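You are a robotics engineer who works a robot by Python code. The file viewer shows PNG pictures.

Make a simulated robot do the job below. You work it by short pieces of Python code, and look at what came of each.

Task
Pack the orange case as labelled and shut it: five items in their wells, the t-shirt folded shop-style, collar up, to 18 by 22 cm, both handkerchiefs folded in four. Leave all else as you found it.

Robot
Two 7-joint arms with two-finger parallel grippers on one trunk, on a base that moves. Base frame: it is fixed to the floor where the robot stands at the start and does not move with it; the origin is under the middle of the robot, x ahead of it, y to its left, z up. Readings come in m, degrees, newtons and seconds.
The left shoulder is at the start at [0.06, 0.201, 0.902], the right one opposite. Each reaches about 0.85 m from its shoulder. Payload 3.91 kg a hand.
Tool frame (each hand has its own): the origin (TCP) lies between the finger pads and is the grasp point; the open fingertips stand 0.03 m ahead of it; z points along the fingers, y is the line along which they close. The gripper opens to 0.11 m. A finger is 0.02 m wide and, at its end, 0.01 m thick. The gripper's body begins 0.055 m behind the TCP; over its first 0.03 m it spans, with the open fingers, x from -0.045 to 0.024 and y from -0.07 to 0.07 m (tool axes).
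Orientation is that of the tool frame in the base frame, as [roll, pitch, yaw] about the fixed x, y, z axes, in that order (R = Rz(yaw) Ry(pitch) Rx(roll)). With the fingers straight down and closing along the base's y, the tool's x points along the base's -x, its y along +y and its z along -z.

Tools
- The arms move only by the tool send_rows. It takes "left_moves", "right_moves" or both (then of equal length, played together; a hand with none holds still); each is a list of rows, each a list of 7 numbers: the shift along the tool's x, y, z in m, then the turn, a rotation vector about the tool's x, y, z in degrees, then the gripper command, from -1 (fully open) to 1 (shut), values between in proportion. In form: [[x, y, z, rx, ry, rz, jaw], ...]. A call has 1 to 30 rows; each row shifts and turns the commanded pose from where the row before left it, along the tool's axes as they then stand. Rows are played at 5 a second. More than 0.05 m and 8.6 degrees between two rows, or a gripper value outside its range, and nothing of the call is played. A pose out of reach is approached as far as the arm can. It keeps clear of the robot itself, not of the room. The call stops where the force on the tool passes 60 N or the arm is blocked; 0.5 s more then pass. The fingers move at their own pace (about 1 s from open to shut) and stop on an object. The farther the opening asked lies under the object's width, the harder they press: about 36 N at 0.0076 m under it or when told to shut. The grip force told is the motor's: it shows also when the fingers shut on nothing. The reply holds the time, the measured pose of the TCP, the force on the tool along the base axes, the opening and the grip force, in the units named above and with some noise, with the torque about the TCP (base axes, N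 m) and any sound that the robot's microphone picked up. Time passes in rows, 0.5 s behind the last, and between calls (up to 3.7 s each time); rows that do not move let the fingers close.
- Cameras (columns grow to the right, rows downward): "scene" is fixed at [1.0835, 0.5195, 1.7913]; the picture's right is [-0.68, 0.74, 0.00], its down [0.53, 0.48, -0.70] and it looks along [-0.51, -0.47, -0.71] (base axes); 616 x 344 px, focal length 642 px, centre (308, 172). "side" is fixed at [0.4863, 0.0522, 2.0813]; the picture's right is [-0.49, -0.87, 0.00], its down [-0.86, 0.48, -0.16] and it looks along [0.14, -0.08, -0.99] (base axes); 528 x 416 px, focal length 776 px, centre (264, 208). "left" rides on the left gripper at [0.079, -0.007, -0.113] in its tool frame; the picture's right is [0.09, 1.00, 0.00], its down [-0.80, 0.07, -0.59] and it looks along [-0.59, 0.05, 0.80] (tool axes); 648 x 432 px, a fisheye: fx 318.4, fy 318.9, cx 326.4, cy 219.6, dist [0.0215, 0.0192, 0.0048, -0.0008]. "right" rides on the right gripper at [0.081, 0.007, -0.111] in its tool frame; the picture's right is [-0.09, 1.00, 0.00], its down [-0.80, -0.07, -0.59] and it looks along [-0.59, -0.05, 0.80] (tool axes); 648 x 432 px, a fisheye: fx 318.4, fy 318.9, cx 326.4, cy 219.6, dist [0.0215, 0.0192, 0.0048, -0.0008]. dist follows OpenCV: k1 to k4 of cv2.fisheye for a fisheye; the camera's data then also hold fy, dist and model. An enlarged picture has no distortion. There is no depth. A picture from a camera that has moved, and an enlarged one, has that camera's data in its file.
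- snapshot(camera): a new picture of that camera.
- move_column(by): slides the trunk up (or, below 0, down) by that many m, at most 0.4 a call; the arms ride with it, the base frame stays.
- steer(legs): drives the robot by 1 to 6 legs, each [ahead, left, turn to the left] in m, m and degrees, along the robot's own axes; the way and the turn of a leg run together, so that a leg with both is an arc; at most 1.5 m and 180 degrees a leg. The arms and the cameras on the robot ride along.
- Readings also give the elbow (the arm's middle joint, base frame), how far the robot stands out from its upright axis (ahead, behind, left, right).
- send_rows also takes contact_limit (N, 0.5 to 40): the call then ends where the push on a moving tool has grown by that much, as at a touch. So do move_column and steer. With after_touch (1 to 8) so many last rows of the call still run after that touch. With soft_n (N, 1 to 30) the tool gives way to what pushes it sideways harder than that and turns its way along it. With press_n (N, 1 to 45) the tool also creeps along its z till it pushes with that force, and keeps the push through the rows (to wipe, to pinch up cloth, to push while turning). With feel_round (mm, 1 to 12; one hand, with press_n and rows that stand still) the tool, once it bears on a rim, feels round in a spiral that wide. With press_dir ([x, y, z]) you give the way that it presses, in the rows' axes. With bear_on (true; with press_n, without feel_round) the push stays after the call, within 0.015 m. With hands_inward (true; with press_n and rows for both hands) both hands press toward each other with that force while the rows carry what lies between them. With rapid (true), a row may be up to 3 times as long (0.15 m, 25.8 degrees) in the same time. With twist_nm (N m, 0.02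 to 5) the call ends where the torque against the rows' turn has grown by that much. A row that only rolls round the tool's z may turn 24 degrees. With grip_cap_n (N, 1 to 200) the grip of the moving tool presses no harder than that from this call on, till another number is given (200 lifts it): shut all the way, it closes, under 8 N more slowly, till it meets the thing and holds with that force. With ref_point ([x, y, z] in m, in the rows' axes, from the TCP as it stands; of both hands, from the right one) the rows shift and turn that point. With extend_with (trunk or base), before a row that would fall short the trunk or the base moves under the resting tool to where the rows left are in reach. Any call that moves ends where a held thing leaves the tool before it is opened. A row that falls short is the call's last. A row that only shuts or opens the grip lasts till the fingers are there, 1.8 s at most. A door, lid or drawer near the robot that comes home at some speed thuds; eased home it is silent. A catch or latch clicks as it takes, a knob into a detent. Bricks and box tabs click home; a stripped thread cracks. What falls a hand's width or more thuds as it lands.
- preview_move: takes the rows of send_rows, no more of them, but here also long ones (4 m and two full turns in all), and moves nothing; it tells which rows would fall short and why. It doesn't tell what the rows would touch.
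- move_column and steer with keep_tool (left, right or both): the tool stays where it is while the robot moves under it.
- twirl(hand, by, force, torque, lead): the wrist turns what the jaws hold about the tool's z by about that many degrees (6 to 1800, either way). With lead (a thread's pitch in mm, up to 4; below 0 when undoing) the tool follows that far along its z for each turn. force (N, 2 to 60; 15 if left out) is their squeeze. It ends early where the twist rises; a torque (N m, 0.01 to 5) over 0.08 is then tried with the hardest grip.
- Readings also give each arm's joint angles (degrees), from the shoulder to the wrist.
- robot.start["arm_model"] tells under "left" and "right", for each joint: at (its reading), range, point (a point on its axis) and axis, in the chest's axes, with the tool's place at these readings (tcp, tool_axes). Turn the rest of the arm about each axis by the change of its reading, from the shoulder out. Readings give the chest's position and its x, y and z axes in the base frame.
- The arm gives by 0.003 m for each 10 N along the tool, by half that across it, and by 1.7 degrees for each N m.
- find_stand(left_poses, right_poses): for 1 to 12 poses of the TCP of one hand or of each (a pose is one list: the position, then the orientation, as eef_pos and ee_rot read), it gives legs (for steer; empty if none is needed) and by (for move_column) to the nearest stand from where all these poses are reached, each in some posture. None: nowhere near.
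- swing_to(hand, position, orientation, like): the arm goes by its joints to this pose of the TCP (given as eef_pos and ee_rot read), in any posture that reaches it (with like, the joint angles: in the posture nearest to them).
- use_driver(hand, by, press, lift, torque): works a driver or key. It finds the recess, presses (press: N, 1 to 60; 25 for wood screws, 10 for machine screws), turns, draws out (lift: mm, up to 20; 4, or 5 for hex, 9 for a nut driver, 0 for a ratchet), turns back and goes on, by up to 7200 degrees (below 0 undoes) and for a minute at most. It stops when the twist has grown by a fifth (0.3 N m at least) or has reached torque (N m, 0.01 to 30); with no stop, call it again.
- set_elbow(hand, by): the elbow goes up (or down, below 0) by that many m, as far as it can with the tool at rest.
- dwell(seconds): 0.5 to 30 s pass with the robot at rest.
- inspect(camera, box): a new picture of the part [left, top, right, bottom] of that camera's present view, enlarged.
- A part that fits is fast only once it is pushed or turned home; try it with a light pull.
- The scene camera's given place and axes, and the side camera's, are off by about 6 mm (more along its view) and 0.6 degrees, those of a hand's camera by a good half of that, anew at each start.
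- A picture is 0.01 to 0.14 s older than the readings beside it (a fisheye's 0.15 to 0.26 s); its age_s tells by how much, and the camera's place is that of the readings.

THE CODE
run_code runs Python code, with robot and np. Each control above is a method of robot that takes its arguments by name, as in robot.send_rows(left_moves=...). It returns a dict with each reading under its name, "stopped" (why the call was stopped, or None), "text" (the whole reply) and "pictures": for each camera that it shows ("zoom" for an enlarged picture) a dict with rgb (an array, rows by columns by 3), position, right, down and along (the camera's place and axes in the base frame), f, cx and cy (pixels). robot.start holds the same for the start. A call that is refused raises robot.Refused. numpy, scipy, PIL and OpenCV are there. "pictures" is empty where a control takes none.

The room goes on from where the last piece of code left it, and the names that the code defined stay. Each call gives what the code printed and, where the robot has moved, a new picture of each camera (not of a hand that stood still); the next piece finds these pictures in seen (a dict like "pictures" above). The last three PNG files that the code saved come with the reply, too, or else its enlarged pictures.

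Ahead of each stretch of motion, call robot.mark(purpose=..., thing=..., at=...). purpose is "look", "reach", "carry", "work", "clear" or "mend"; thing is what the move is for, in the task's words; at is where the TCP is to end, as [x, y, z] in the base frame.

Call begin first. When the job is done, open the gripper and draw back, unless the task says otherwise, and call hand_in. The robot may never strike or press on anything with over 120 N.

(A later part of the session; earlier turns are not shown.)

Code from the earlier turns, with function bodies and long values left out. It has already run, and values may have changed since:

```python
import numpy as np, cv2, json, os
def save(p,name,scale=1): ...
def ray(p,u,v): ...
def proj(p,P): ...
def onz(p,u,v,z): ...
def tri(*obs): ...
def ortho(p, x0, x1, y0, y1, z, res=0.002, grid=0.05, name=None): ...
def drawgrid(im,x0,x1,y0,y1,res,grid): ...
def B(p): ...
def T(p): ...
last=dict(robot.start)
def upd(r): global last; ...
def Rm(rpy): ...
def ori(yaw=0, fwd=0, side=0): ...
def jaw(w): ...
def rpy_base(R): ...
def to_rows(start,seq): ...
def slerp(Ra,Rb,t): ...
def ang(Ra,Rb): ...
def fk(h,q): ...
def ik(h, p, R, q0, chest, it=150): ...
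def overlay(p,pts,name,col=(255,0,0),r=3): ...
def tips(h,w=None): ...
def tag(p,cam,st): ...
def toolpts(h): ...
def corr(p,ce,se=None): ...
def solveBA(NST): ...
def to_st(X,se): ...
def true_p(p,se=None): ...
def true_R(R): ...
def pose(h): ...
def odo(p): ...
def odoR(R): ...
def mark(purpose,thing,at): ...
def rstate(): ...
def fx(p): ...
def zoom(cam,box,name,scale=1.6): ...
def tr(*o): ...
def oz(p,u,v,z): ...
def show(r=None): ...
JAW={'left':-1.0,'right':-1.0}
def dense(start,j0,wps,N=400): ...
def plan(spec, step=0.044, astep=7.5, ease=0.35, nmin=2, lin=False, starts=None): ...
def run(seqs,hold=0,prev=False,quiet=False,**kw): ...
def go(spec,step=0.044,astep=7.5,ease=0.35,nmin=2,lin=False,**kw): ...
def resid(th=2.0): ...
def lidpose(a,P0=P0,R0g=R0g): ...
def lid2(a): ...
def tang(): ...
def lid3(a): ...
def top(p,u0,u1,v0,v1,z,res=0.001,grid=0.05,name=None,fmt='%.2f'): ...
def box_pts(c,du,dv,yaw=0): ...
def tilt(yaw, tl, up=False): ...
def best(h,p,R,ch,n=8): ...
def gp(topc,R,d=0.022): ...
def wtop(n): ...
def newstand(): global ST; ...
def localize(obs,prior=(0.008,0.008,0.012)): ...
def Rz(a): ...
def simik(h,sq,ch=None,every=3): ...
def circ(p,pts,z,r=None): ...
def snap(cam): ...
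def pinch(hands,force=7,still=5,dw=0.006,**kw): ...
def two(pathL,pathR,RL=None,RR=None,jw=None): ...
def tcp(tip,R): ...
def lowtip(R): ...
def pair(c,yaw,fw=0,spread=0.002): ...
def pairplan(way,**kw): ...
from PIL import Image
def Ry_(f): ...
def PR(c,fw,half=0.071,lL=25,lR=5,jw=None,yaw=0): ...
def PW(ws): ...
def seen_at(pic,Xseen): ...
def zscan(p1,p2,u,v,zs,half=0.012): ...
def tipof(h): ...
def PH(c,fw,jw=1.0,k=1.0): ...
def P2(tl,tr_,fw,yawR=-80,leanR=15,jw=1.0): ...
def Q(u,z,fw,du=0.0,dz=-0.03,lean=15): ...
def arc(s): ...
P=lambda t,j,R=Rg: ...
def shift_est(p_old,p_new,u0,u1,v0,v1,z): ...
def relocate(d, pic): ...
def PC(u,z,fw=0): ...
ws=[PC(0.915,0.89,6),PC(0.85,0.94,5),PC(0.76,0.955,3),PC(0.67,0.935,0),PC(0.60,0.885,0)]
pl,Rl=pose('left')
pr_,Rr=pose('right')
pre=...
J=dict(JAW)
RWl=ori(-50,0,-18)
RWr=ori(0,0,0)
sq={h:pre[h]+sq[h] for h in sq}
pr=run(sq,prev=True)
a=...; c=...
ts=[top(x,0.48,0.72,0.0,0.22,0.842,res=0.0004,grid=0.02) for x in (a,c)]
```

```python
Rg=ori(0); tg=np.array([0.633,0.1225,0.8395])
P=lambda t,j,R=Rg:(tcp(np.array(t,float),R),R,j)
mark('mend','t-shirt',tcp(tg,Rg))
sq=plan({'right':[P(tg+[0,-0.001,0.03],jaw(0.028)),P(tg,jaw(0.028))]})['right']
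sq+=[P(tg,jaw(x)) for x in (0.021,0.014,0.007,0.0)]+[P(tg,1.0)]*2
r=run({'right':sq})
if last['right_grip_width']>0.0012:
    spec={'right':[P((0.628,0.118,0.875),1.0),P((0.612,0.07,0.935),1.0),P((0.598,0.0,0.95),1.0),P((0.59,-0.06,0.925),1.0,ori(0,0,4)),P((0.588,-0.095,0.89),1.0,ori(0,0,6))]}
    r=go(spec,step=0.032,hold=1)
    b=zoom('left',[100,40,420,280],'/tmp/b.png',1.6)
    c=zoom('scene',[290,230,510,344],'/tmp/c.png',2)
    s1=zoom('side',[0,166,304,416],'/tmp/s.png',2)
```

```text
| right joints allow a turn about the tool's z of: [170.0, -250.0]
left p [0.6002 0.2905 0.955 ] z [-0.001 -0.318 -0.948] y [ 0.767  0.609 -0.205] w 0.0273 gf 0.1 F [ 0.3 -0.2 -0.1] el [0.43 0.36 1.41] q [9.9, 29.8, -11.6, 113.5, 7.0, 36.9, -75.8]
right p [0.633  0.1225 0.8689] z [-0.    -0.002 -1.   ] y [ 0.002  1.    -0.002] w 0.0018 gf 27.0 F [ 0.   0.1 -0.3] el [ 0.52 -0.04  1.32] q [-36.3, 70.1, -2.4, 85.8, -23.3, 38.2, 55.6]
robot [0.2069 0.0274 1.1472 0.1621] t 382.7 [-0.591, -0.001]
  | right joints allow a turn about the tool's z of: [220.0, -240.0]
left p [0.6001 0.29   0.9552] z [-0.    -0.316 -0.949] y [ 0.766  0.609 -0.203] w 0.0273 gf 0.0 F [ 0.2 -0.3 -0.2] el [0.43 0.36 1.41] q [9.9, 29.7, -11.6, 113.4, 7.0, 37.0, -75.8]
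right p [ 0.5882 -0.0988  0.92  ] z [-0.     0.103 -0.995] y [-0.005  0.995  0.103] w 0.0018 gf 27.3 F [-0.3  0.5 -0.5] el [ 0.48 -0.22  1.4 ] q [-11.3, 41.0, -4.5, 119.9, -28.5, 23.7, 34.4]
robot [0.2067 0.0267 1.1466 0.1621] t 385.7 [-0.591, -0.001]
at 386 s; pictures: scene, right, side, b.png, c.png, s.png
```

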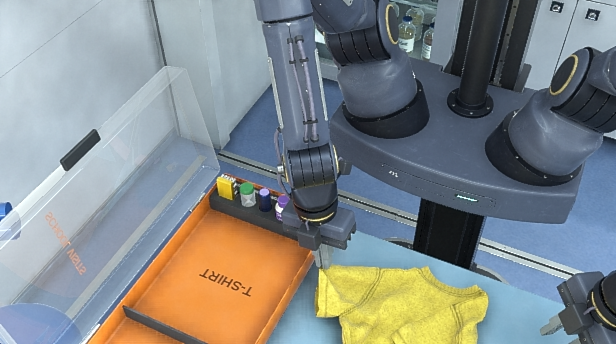

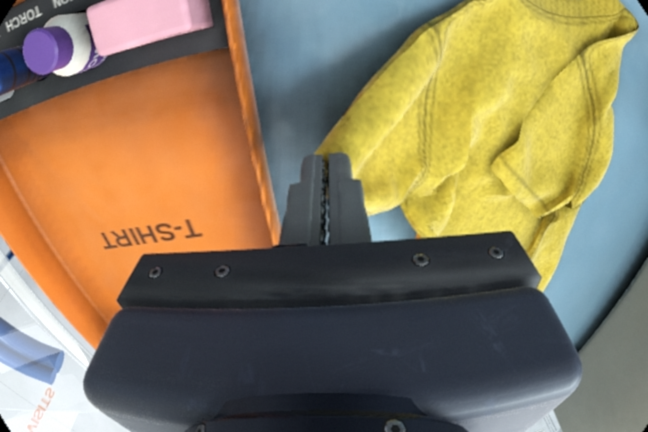

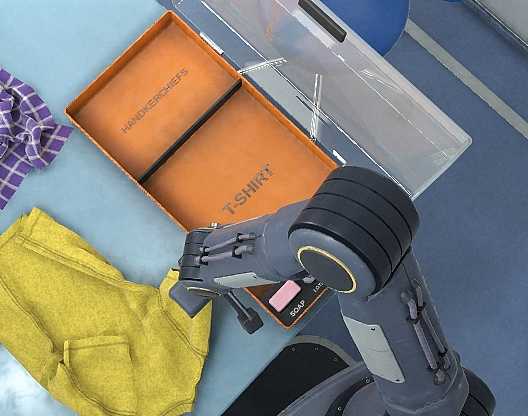

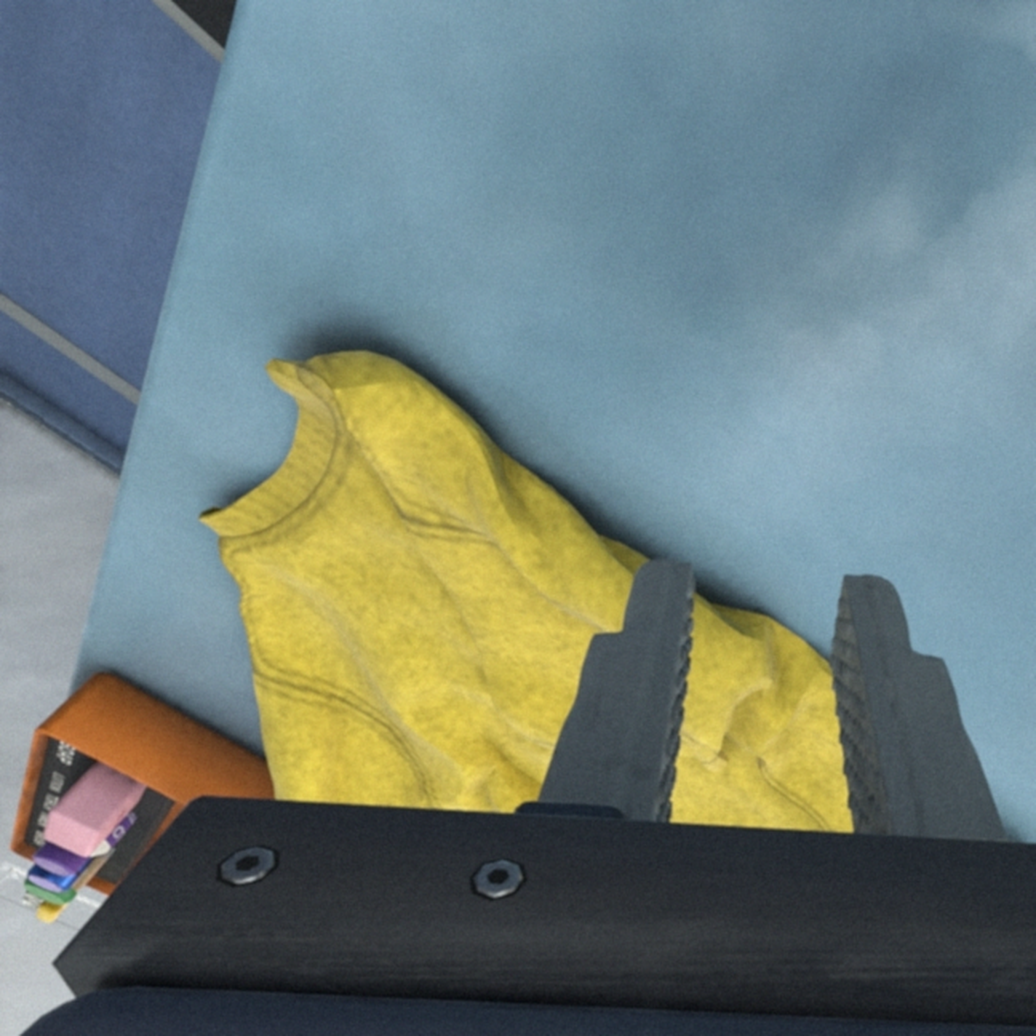

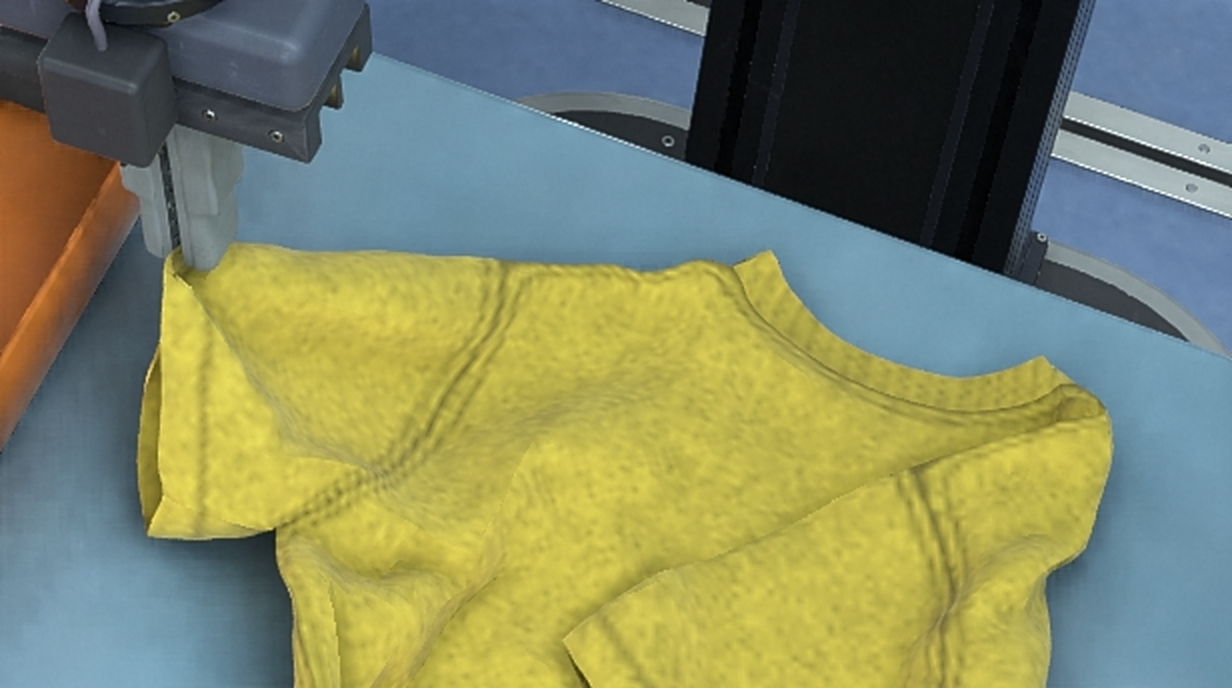

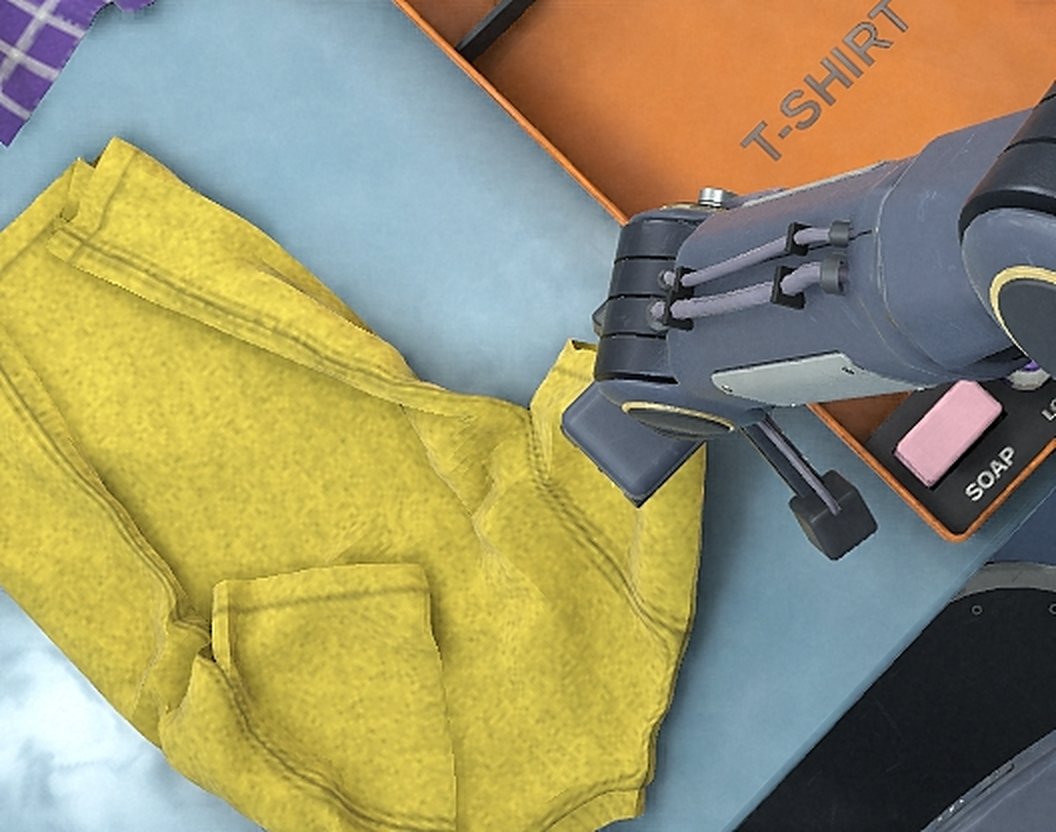

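```python
a=zoom('right',[460,80,640,260],'/tmp/a.png',1.4)
s2=zoom('side',[30,310,150,405],'/tmp/s2.png',1.8)
ts=[top(x,0.56,0.76,0.02,0.22,0.834,res=0.0003,grid=0.02) for x in (s2,a)]
Image.fromarray(np.hstack(ts)).save('/tmp/t.png')
```

```text
at 386 s; pictures: a.png, s2.png, t.png
```

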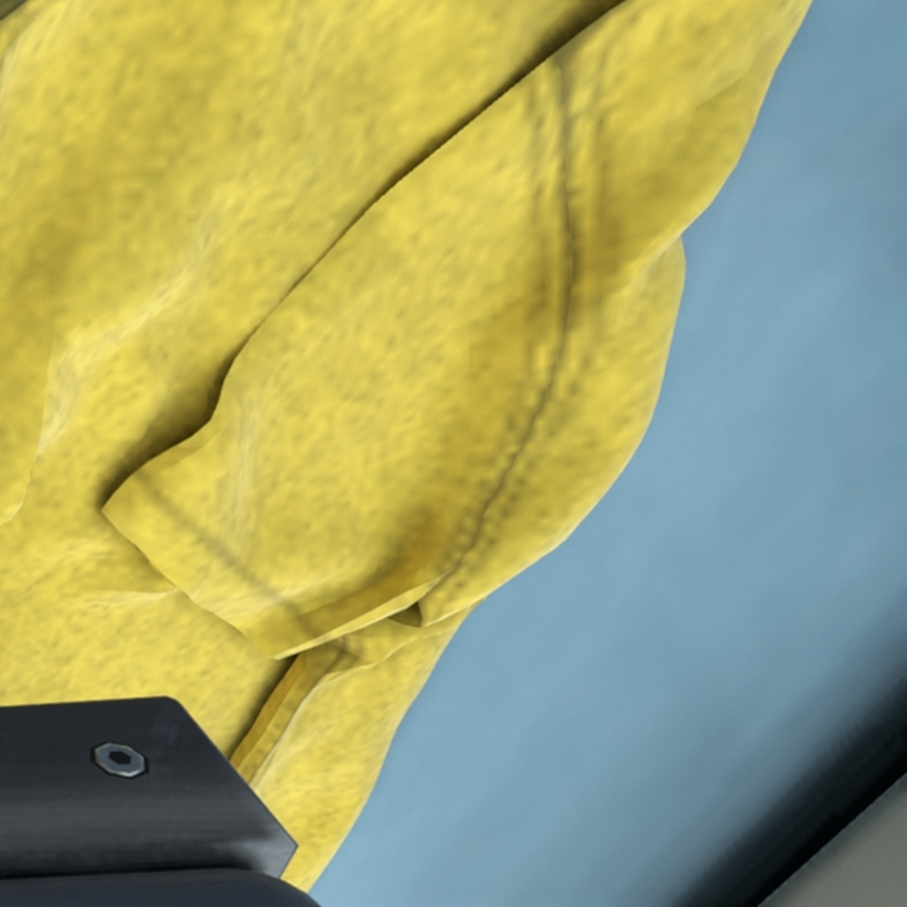

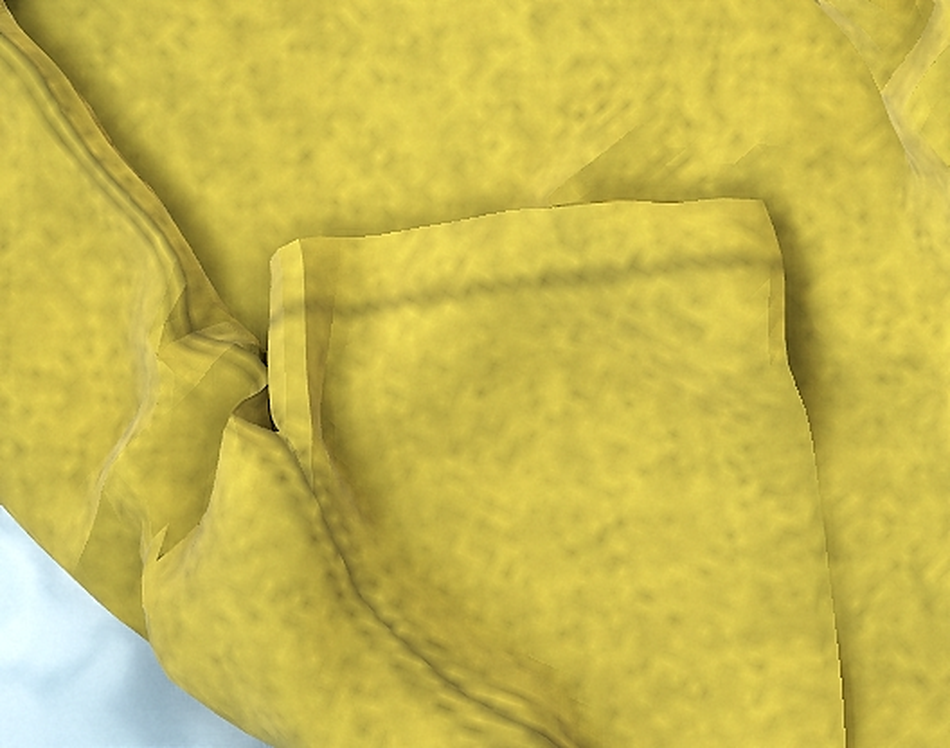

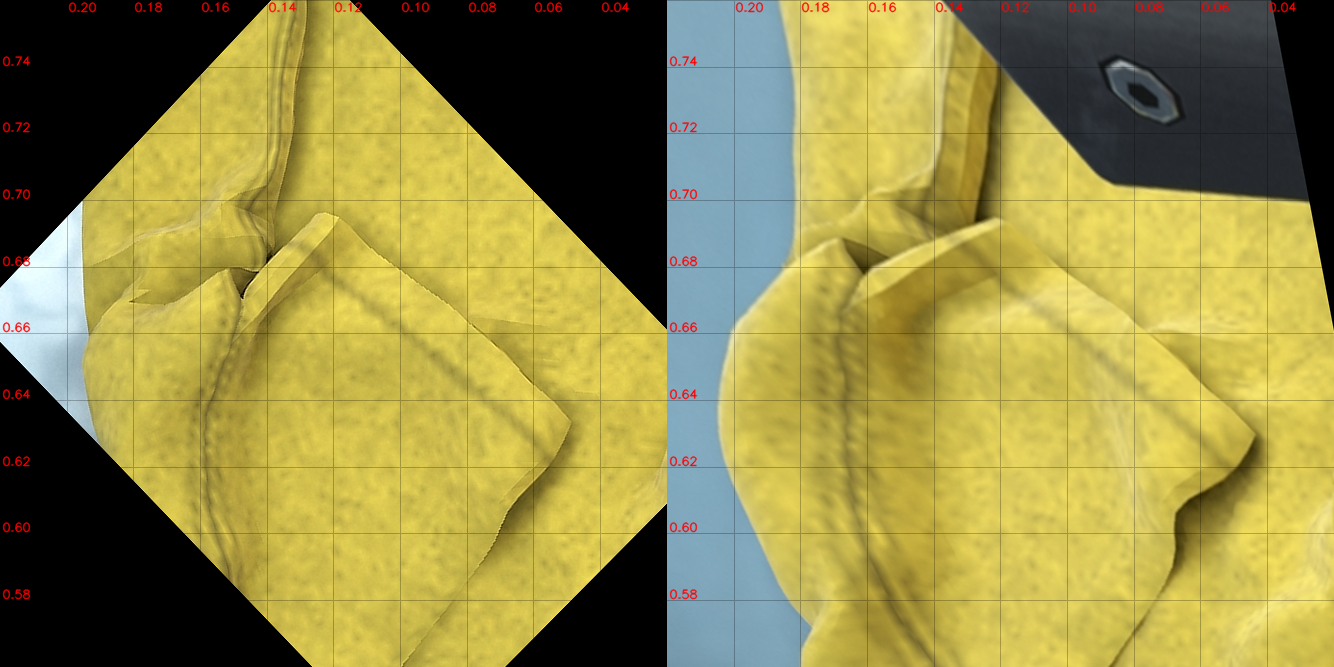

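```python
Rg=ori(-45,0,-6); tg=np.array([0.687,0.1215,0.8305])
P=lambda t,j,R=Rg:(tcp(np.array(t,float),R),R,j)
mark('mend','t-shirt',tcp(tg,Rg))
sq=plan({'left':[P((0.66,0.17,0.90),jaw(0.026),ori(-47,0,-11)),P(tg+[0,0.002,0.025],jaw(0.025)),P(tg,jaw(0.025))]})['left']
sq+=[P(tg,jaw(x)) for x in (0.018,0.011,0.004,0.0)]+[P(tg,1.0)]*2
Re=ori(-52,0,-10)
sq+=[P(tg+[-0.003,-0.004,0.009],1.0),P(tg+[-0.011,-0.018,0.012],1.0,ori(-48,0,-8)),P(tg+[-0.02,-0.034,0.009],1.0,ori(-50,0,-9)),P((0.663,0.080,0.835),1.0,Re),P((0.663,0.080,0.835),1.0,Re)]
pr=run({'left':sq},prev=True)
if 'every row' in pr['text']:
    r=run({'left':sq})
    s1=zoom('side',[0,166,304,416],'/tmp/s.png',2)
    b=zoom('left',[150,0,648,280],'/tmp/b.png',1.4)
    c=zoom('scene',[290,230,510,344],'/tmp/c.png',2)
    ts=[top(x,0.44,0.94,-0.06,0.24,0.832,res=0.0006,grid=0.02) for x in (b,s1,c)]
    Image.fromarray(np.hstack(ts)).save('/tmp/t.png')
```

```text
18 rows; every row is in reach
  | left joints allow a turn about the tool's z of: [180.0, -260.0]
left p [0.6635 0.0863 0.8634] z [ 0.003 -0.17  -0.985] y [ 0.788  0.608 -0.102] w 0.0018 gf 36.3 F [ 0.1  0.2 -0.1] el [0.54 0.19 1.34] q [-20.5, 59.3, -13.2, 100.0, 3.3, 23.5, -41.7]
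right p [ 0.5884 -0.0993  0.9196] z [-0.     0.105 -0.995] y [-0.005  0.995  0.105] w 0.0018 gf 27.0 F [ 0.   0.  -0.5] el [ 0.48 -0.22  1.4 ] q [-11.4, 41.0, -4.5, 119.9, -28.5, 23.6, 34.5]
robot [0.2071 0.0259 1.1466 0.1621] t 391.3 [-0.591, -0.001]
at 391 s; pictures: scene, left, side, b.png, c.png, t.png
```

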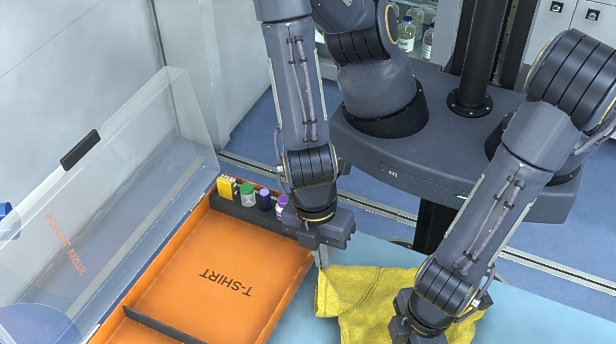

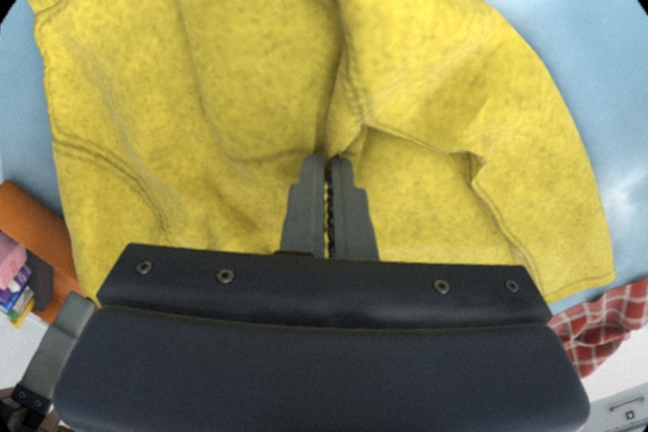

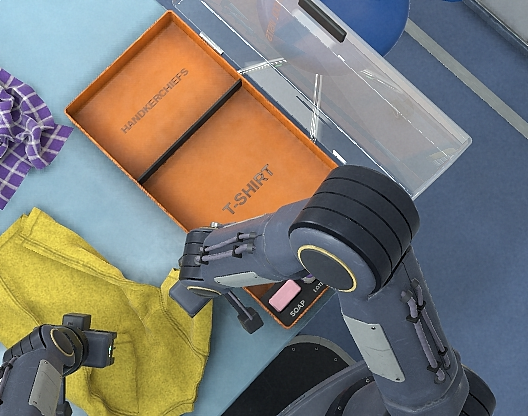

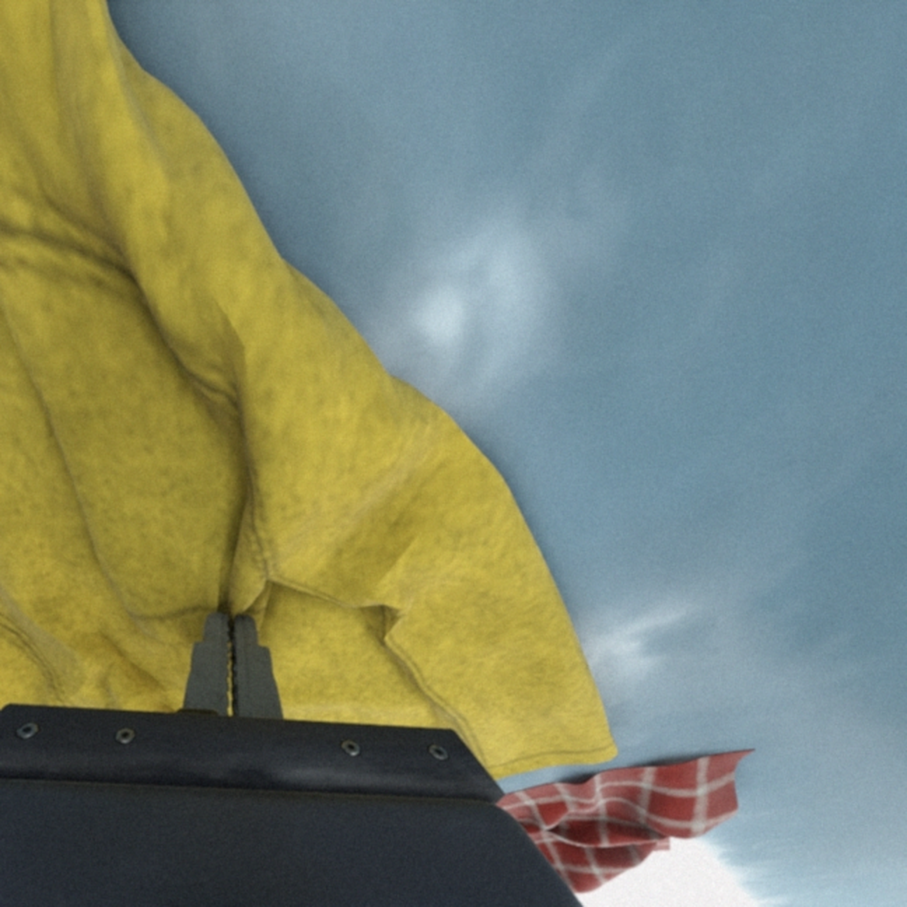

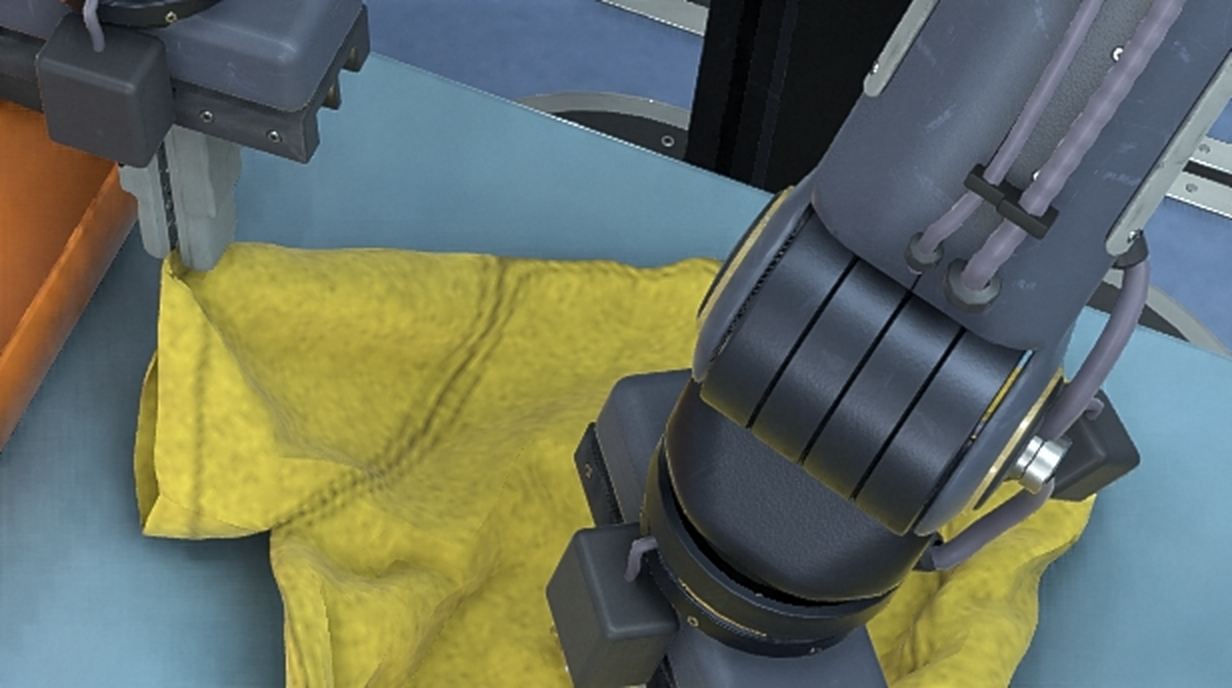

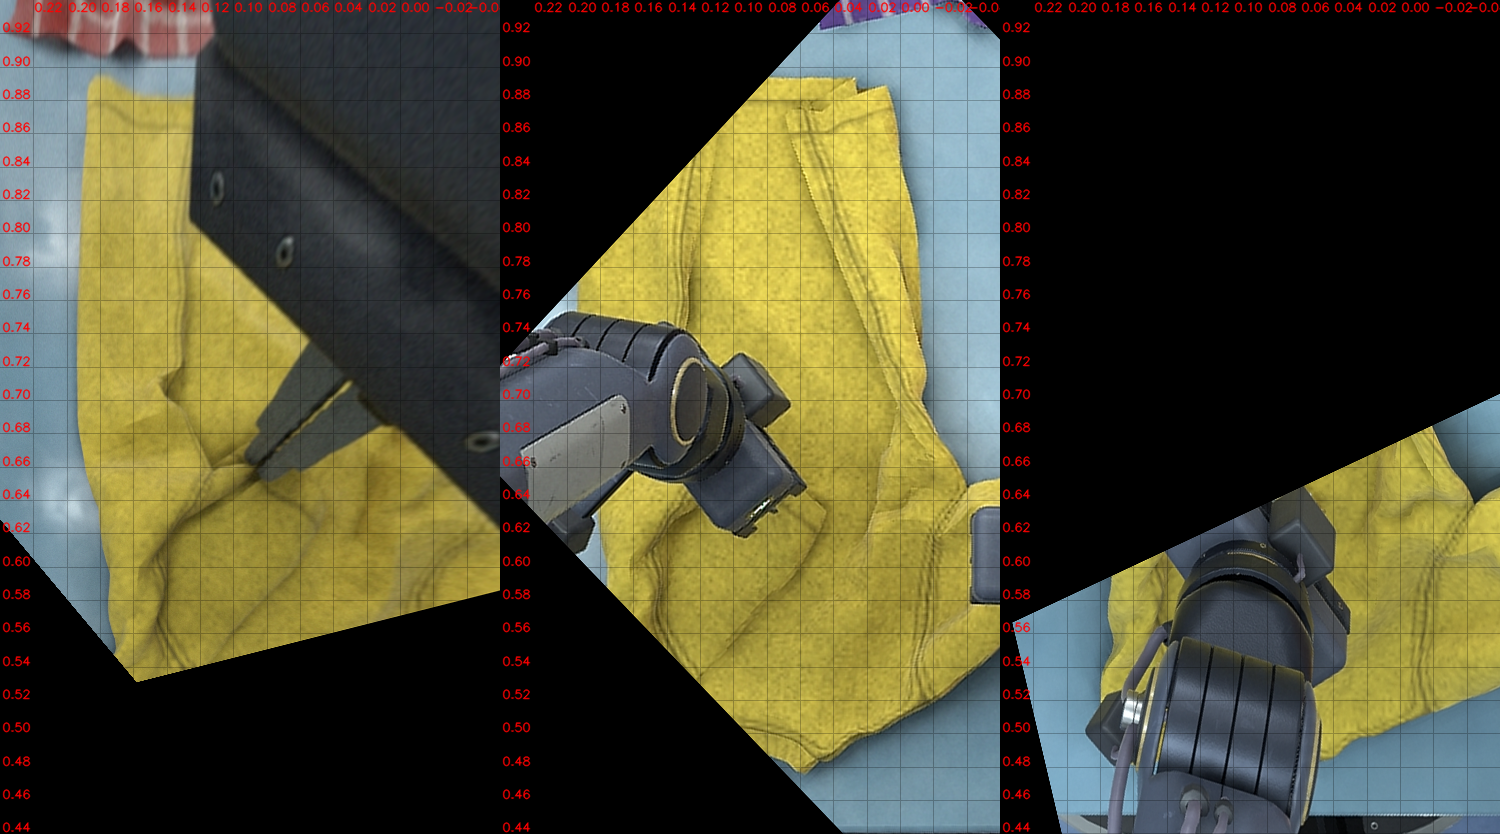

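```python
print(tipof('left'),tipof('right'),JAW)
z=zoom('side',[0,166,304,416],'a.png',3)
```

```text
[0.6636 0.0812 0.8338] [ 0.5884 -0.0961  0.8898] {'left': 1.0, 'right': 1.0}
at 391 s; pictures: a.png
```

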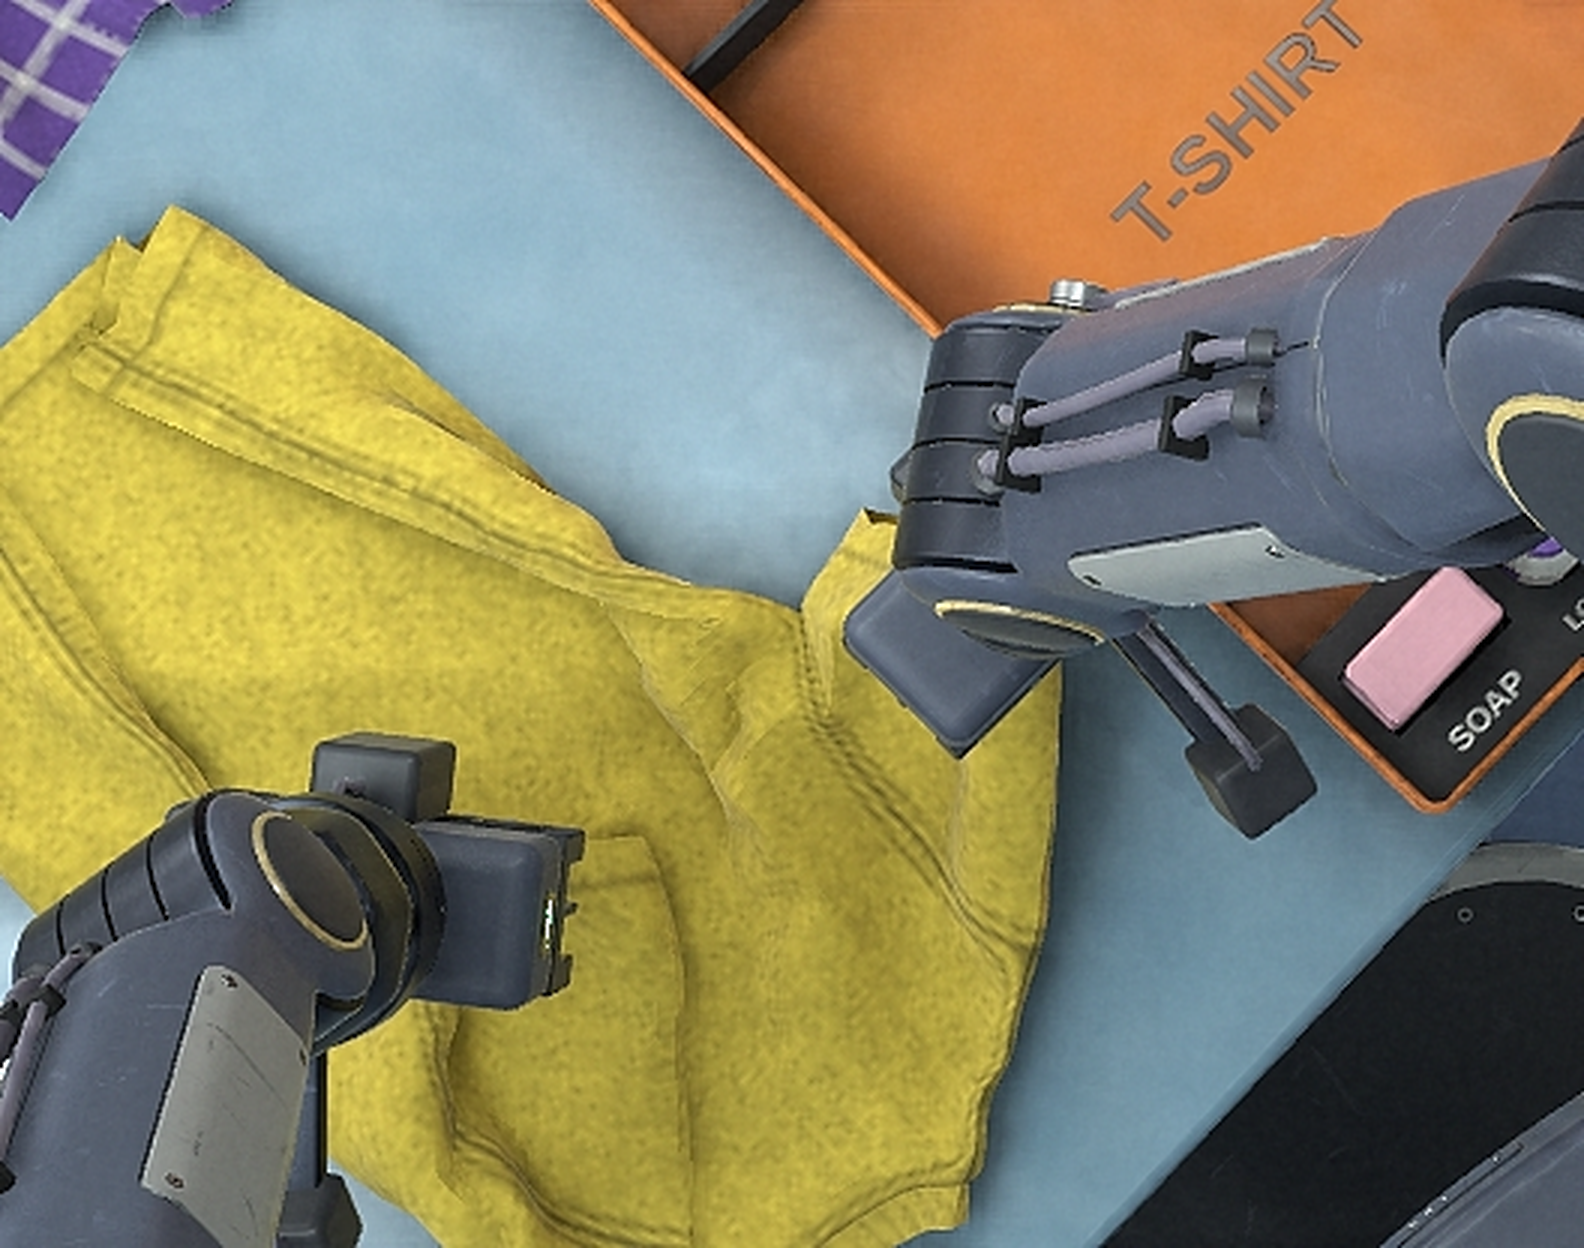

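```python
ps=snap('scene'); pl=snap('left'); pr_=snap('right'); pd=snap('side')
print(type(ps), ps.keys() if hasattr(ps,'keys') else '')
Image.fromarray(np.hstack([pl['rgb'],pr_['rgb']])).resize((1944,648)).save('a.png')
Image.fromarray(ps['rgb']).resize((1540,860),Image.LANCZOS).save('b.png')
top(pl,0.44,0.94,-0.14,0.26,0.828,res=0.0005,name='c.png')
```

```text
<class 'dict'> dict_keys(['position', 'right', 'down', 'along', 'f', 'cx', 'cy', 'age_s', 'rgb', 'cam', 'st', 'raw'])
at 391 s; pictures: a.png, b.png, c.png
```

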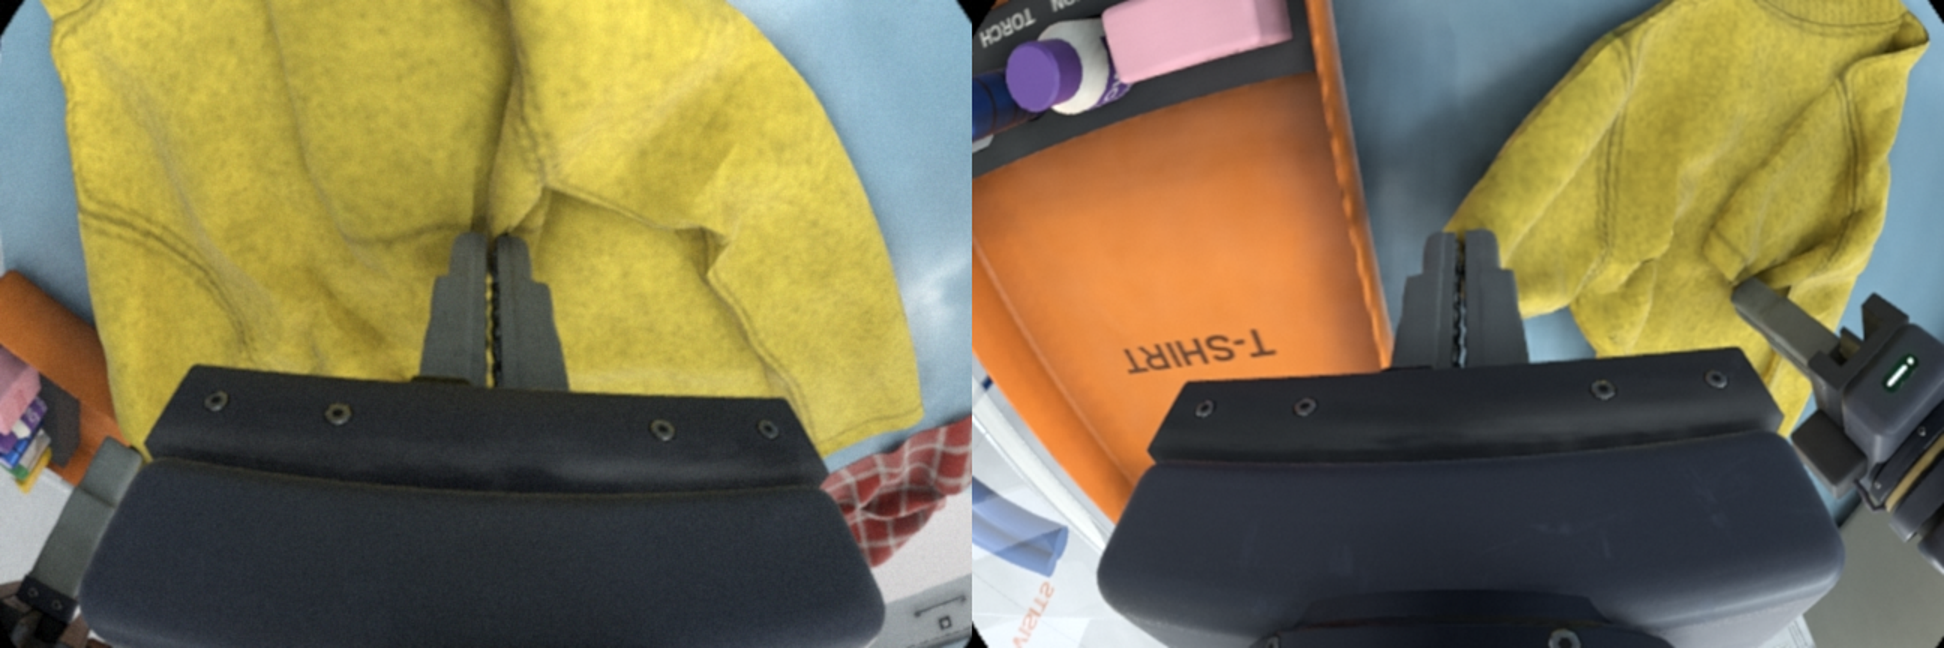

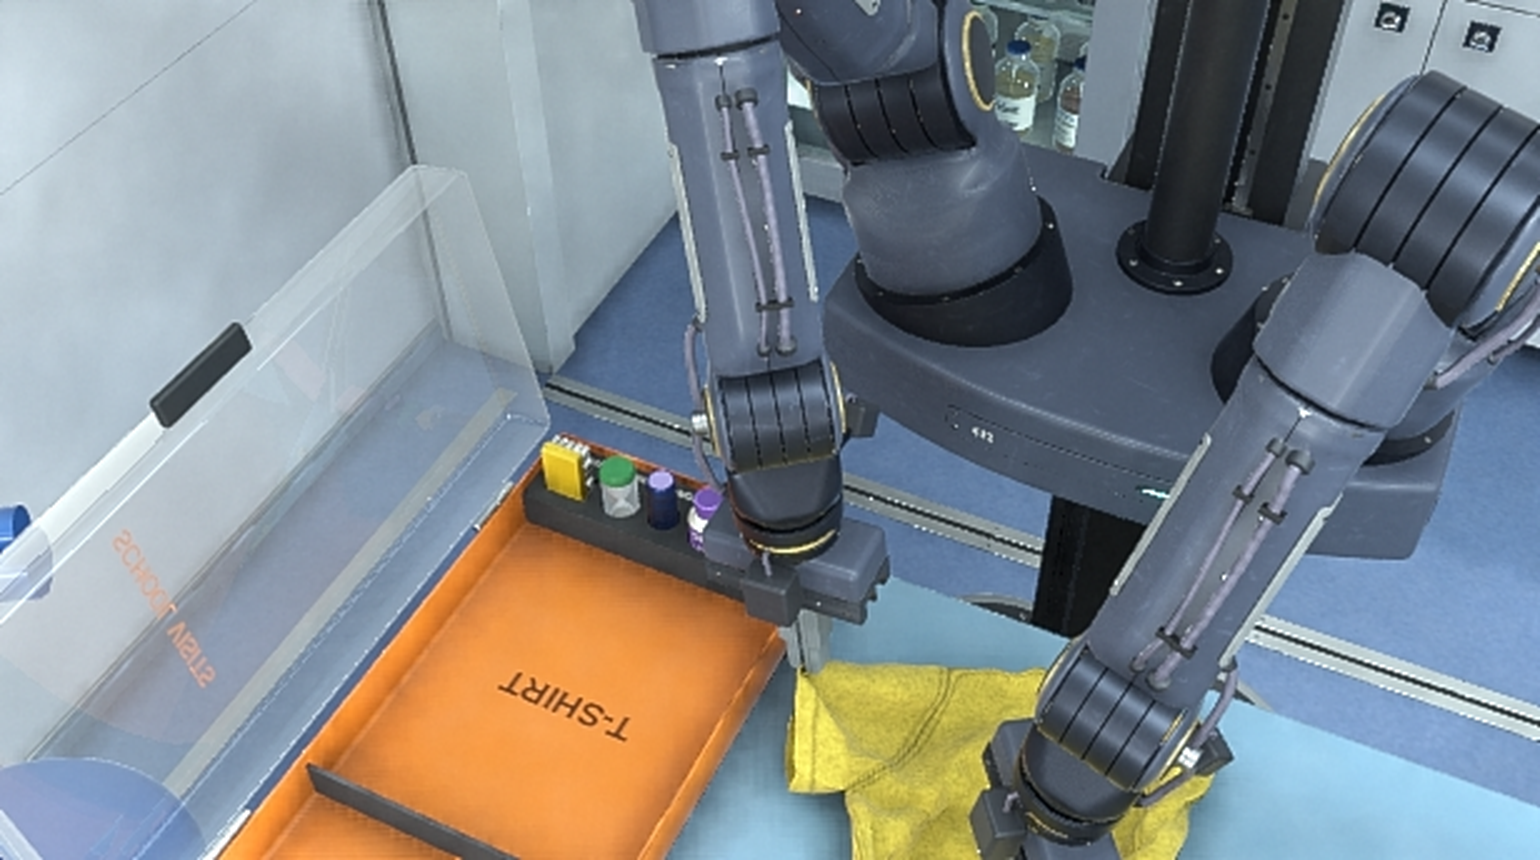

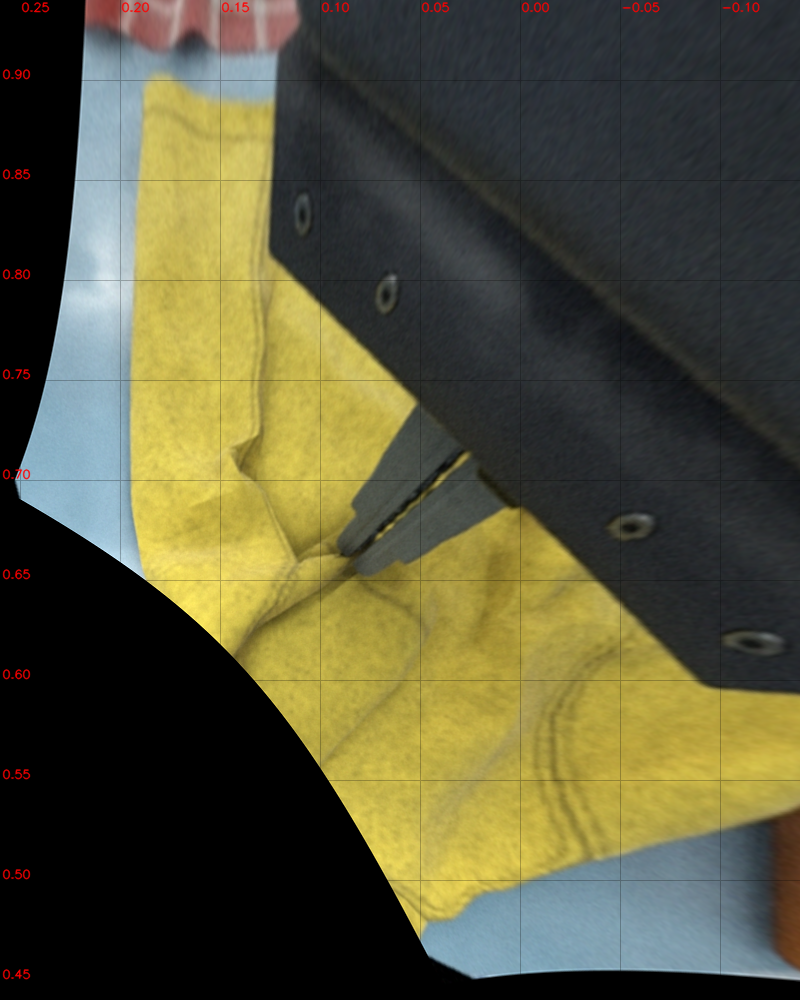

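```python
RL=pose('left')[1]
mark('work','t-shirt: tauten the left flap',tcp(np.array([0.651,0.067,0.834]),RL))
r=go({'left':[(tcp(np.array([0.651,0.067,0.834]),RL),RL,1.0)]},step=0.008)
print(tipof('left'))
pl=snap('left')
top(pl,0.44,0.94,-0.14,0.26,0.828,res=0.0005,name='c.png')
pr_=snap('right')
top(pr_,0.44,0.94,-0.14,0.26,0.828,res=0.0005,name='b.png')
```

```text
| left joints allow a turn about the tool's z of: [190.0, -260.0]
left p [0.6513 0.0722 0.8631] z [ 0.003 -0.17  -0.985] y [ 0.788  0.608 -0.102] w 0.0018 gf 35.7 F [0.1 0.1 0.2] el [0.53 0.18 1.35] q [-23.0, 59.6, -13.3, 101.7, 3.8, 22.0, -39.8]
right p [ 0.5884 -0.0994  0.9196] z [-0.     0.105 -0.995] y [-0.005  0.995  0.105] w 0.0018 gf 26.8 F [-0.1  0.1 -0.7] el [ 0.48 -0.22  1.4 ] q [-11.4, 41.0, -4.5, 119.9, -28.5, 23.6, 34.5]
robot [0.207  0.0257 1.1466 0.1621] t 392.4 [-0.591, -0.001]
[0.6514 0.0672 0.8335]
at 393 s; pictures: scene, left, side, c.png, b.png
```

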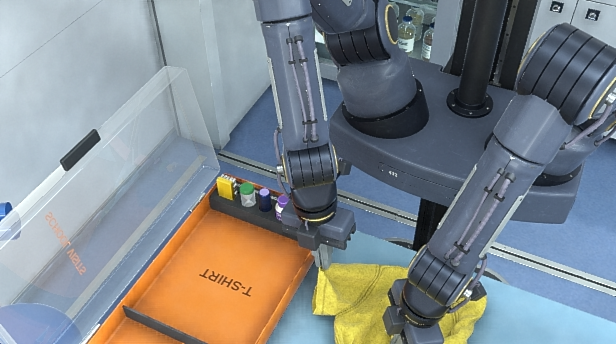

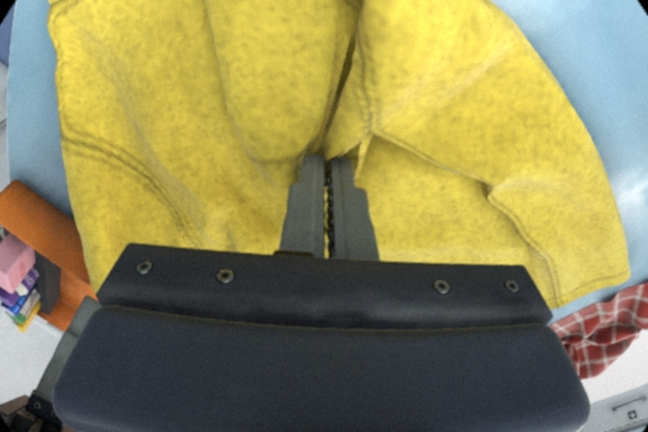

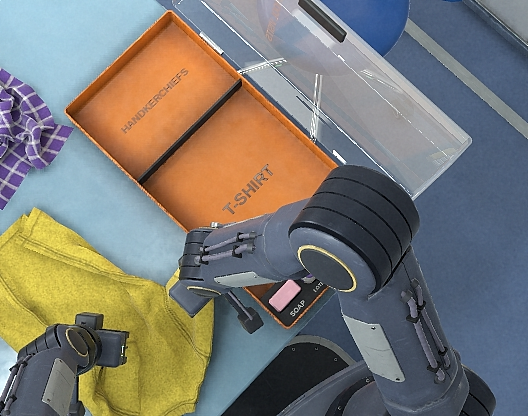

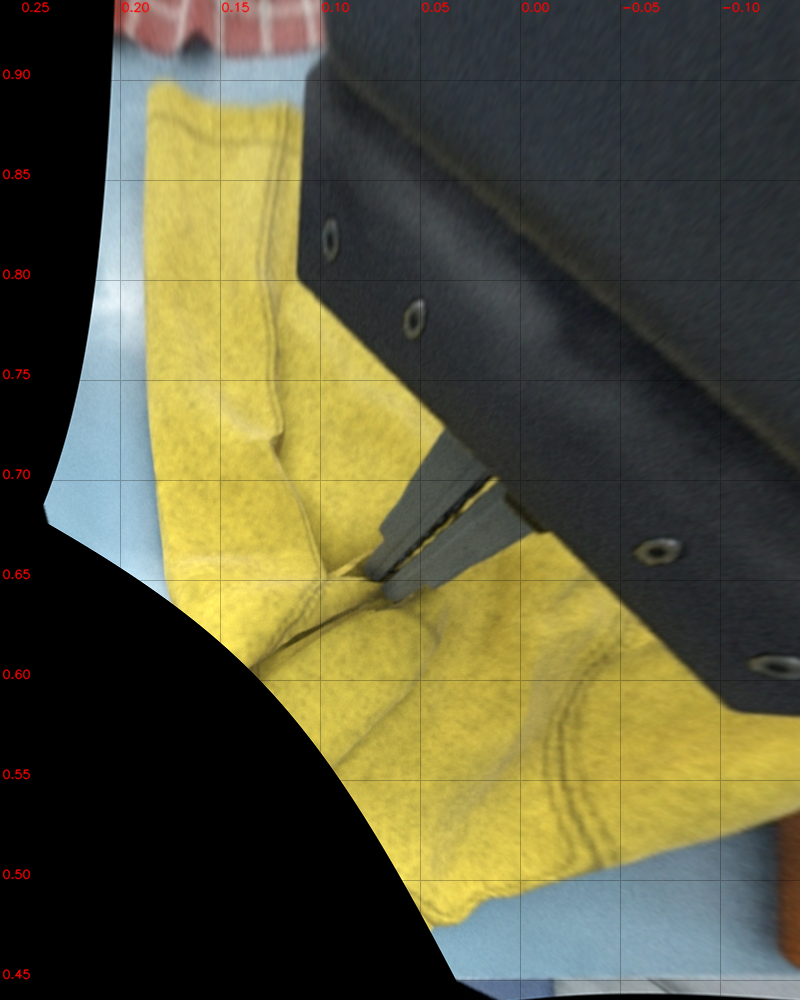

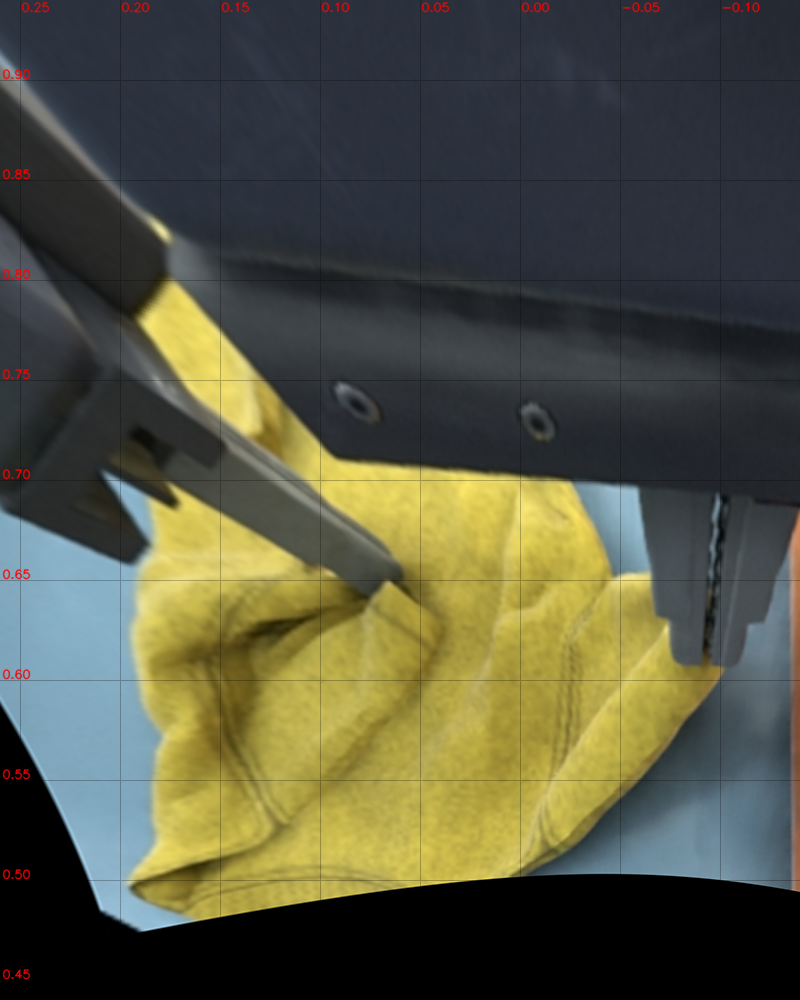

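```python
pd=zoom('side',[0,166,304,416],'z.png',1.0)
im=top(pd,0.44,0.94,-0.14,0.26,0.830,res=0.0005,name='a.png')
print(type(im))
try:
    print(zscan(pl,pd,0.80,0.125,np.arange(0.820,0.85,0.002),0.012))
except Exception as e: print(e)
```

```text
<class 'numpy.ndarray'>
(np.float64(0.848), np.float64(0.31))
at 393 s; pictures: z.png, a.png
```

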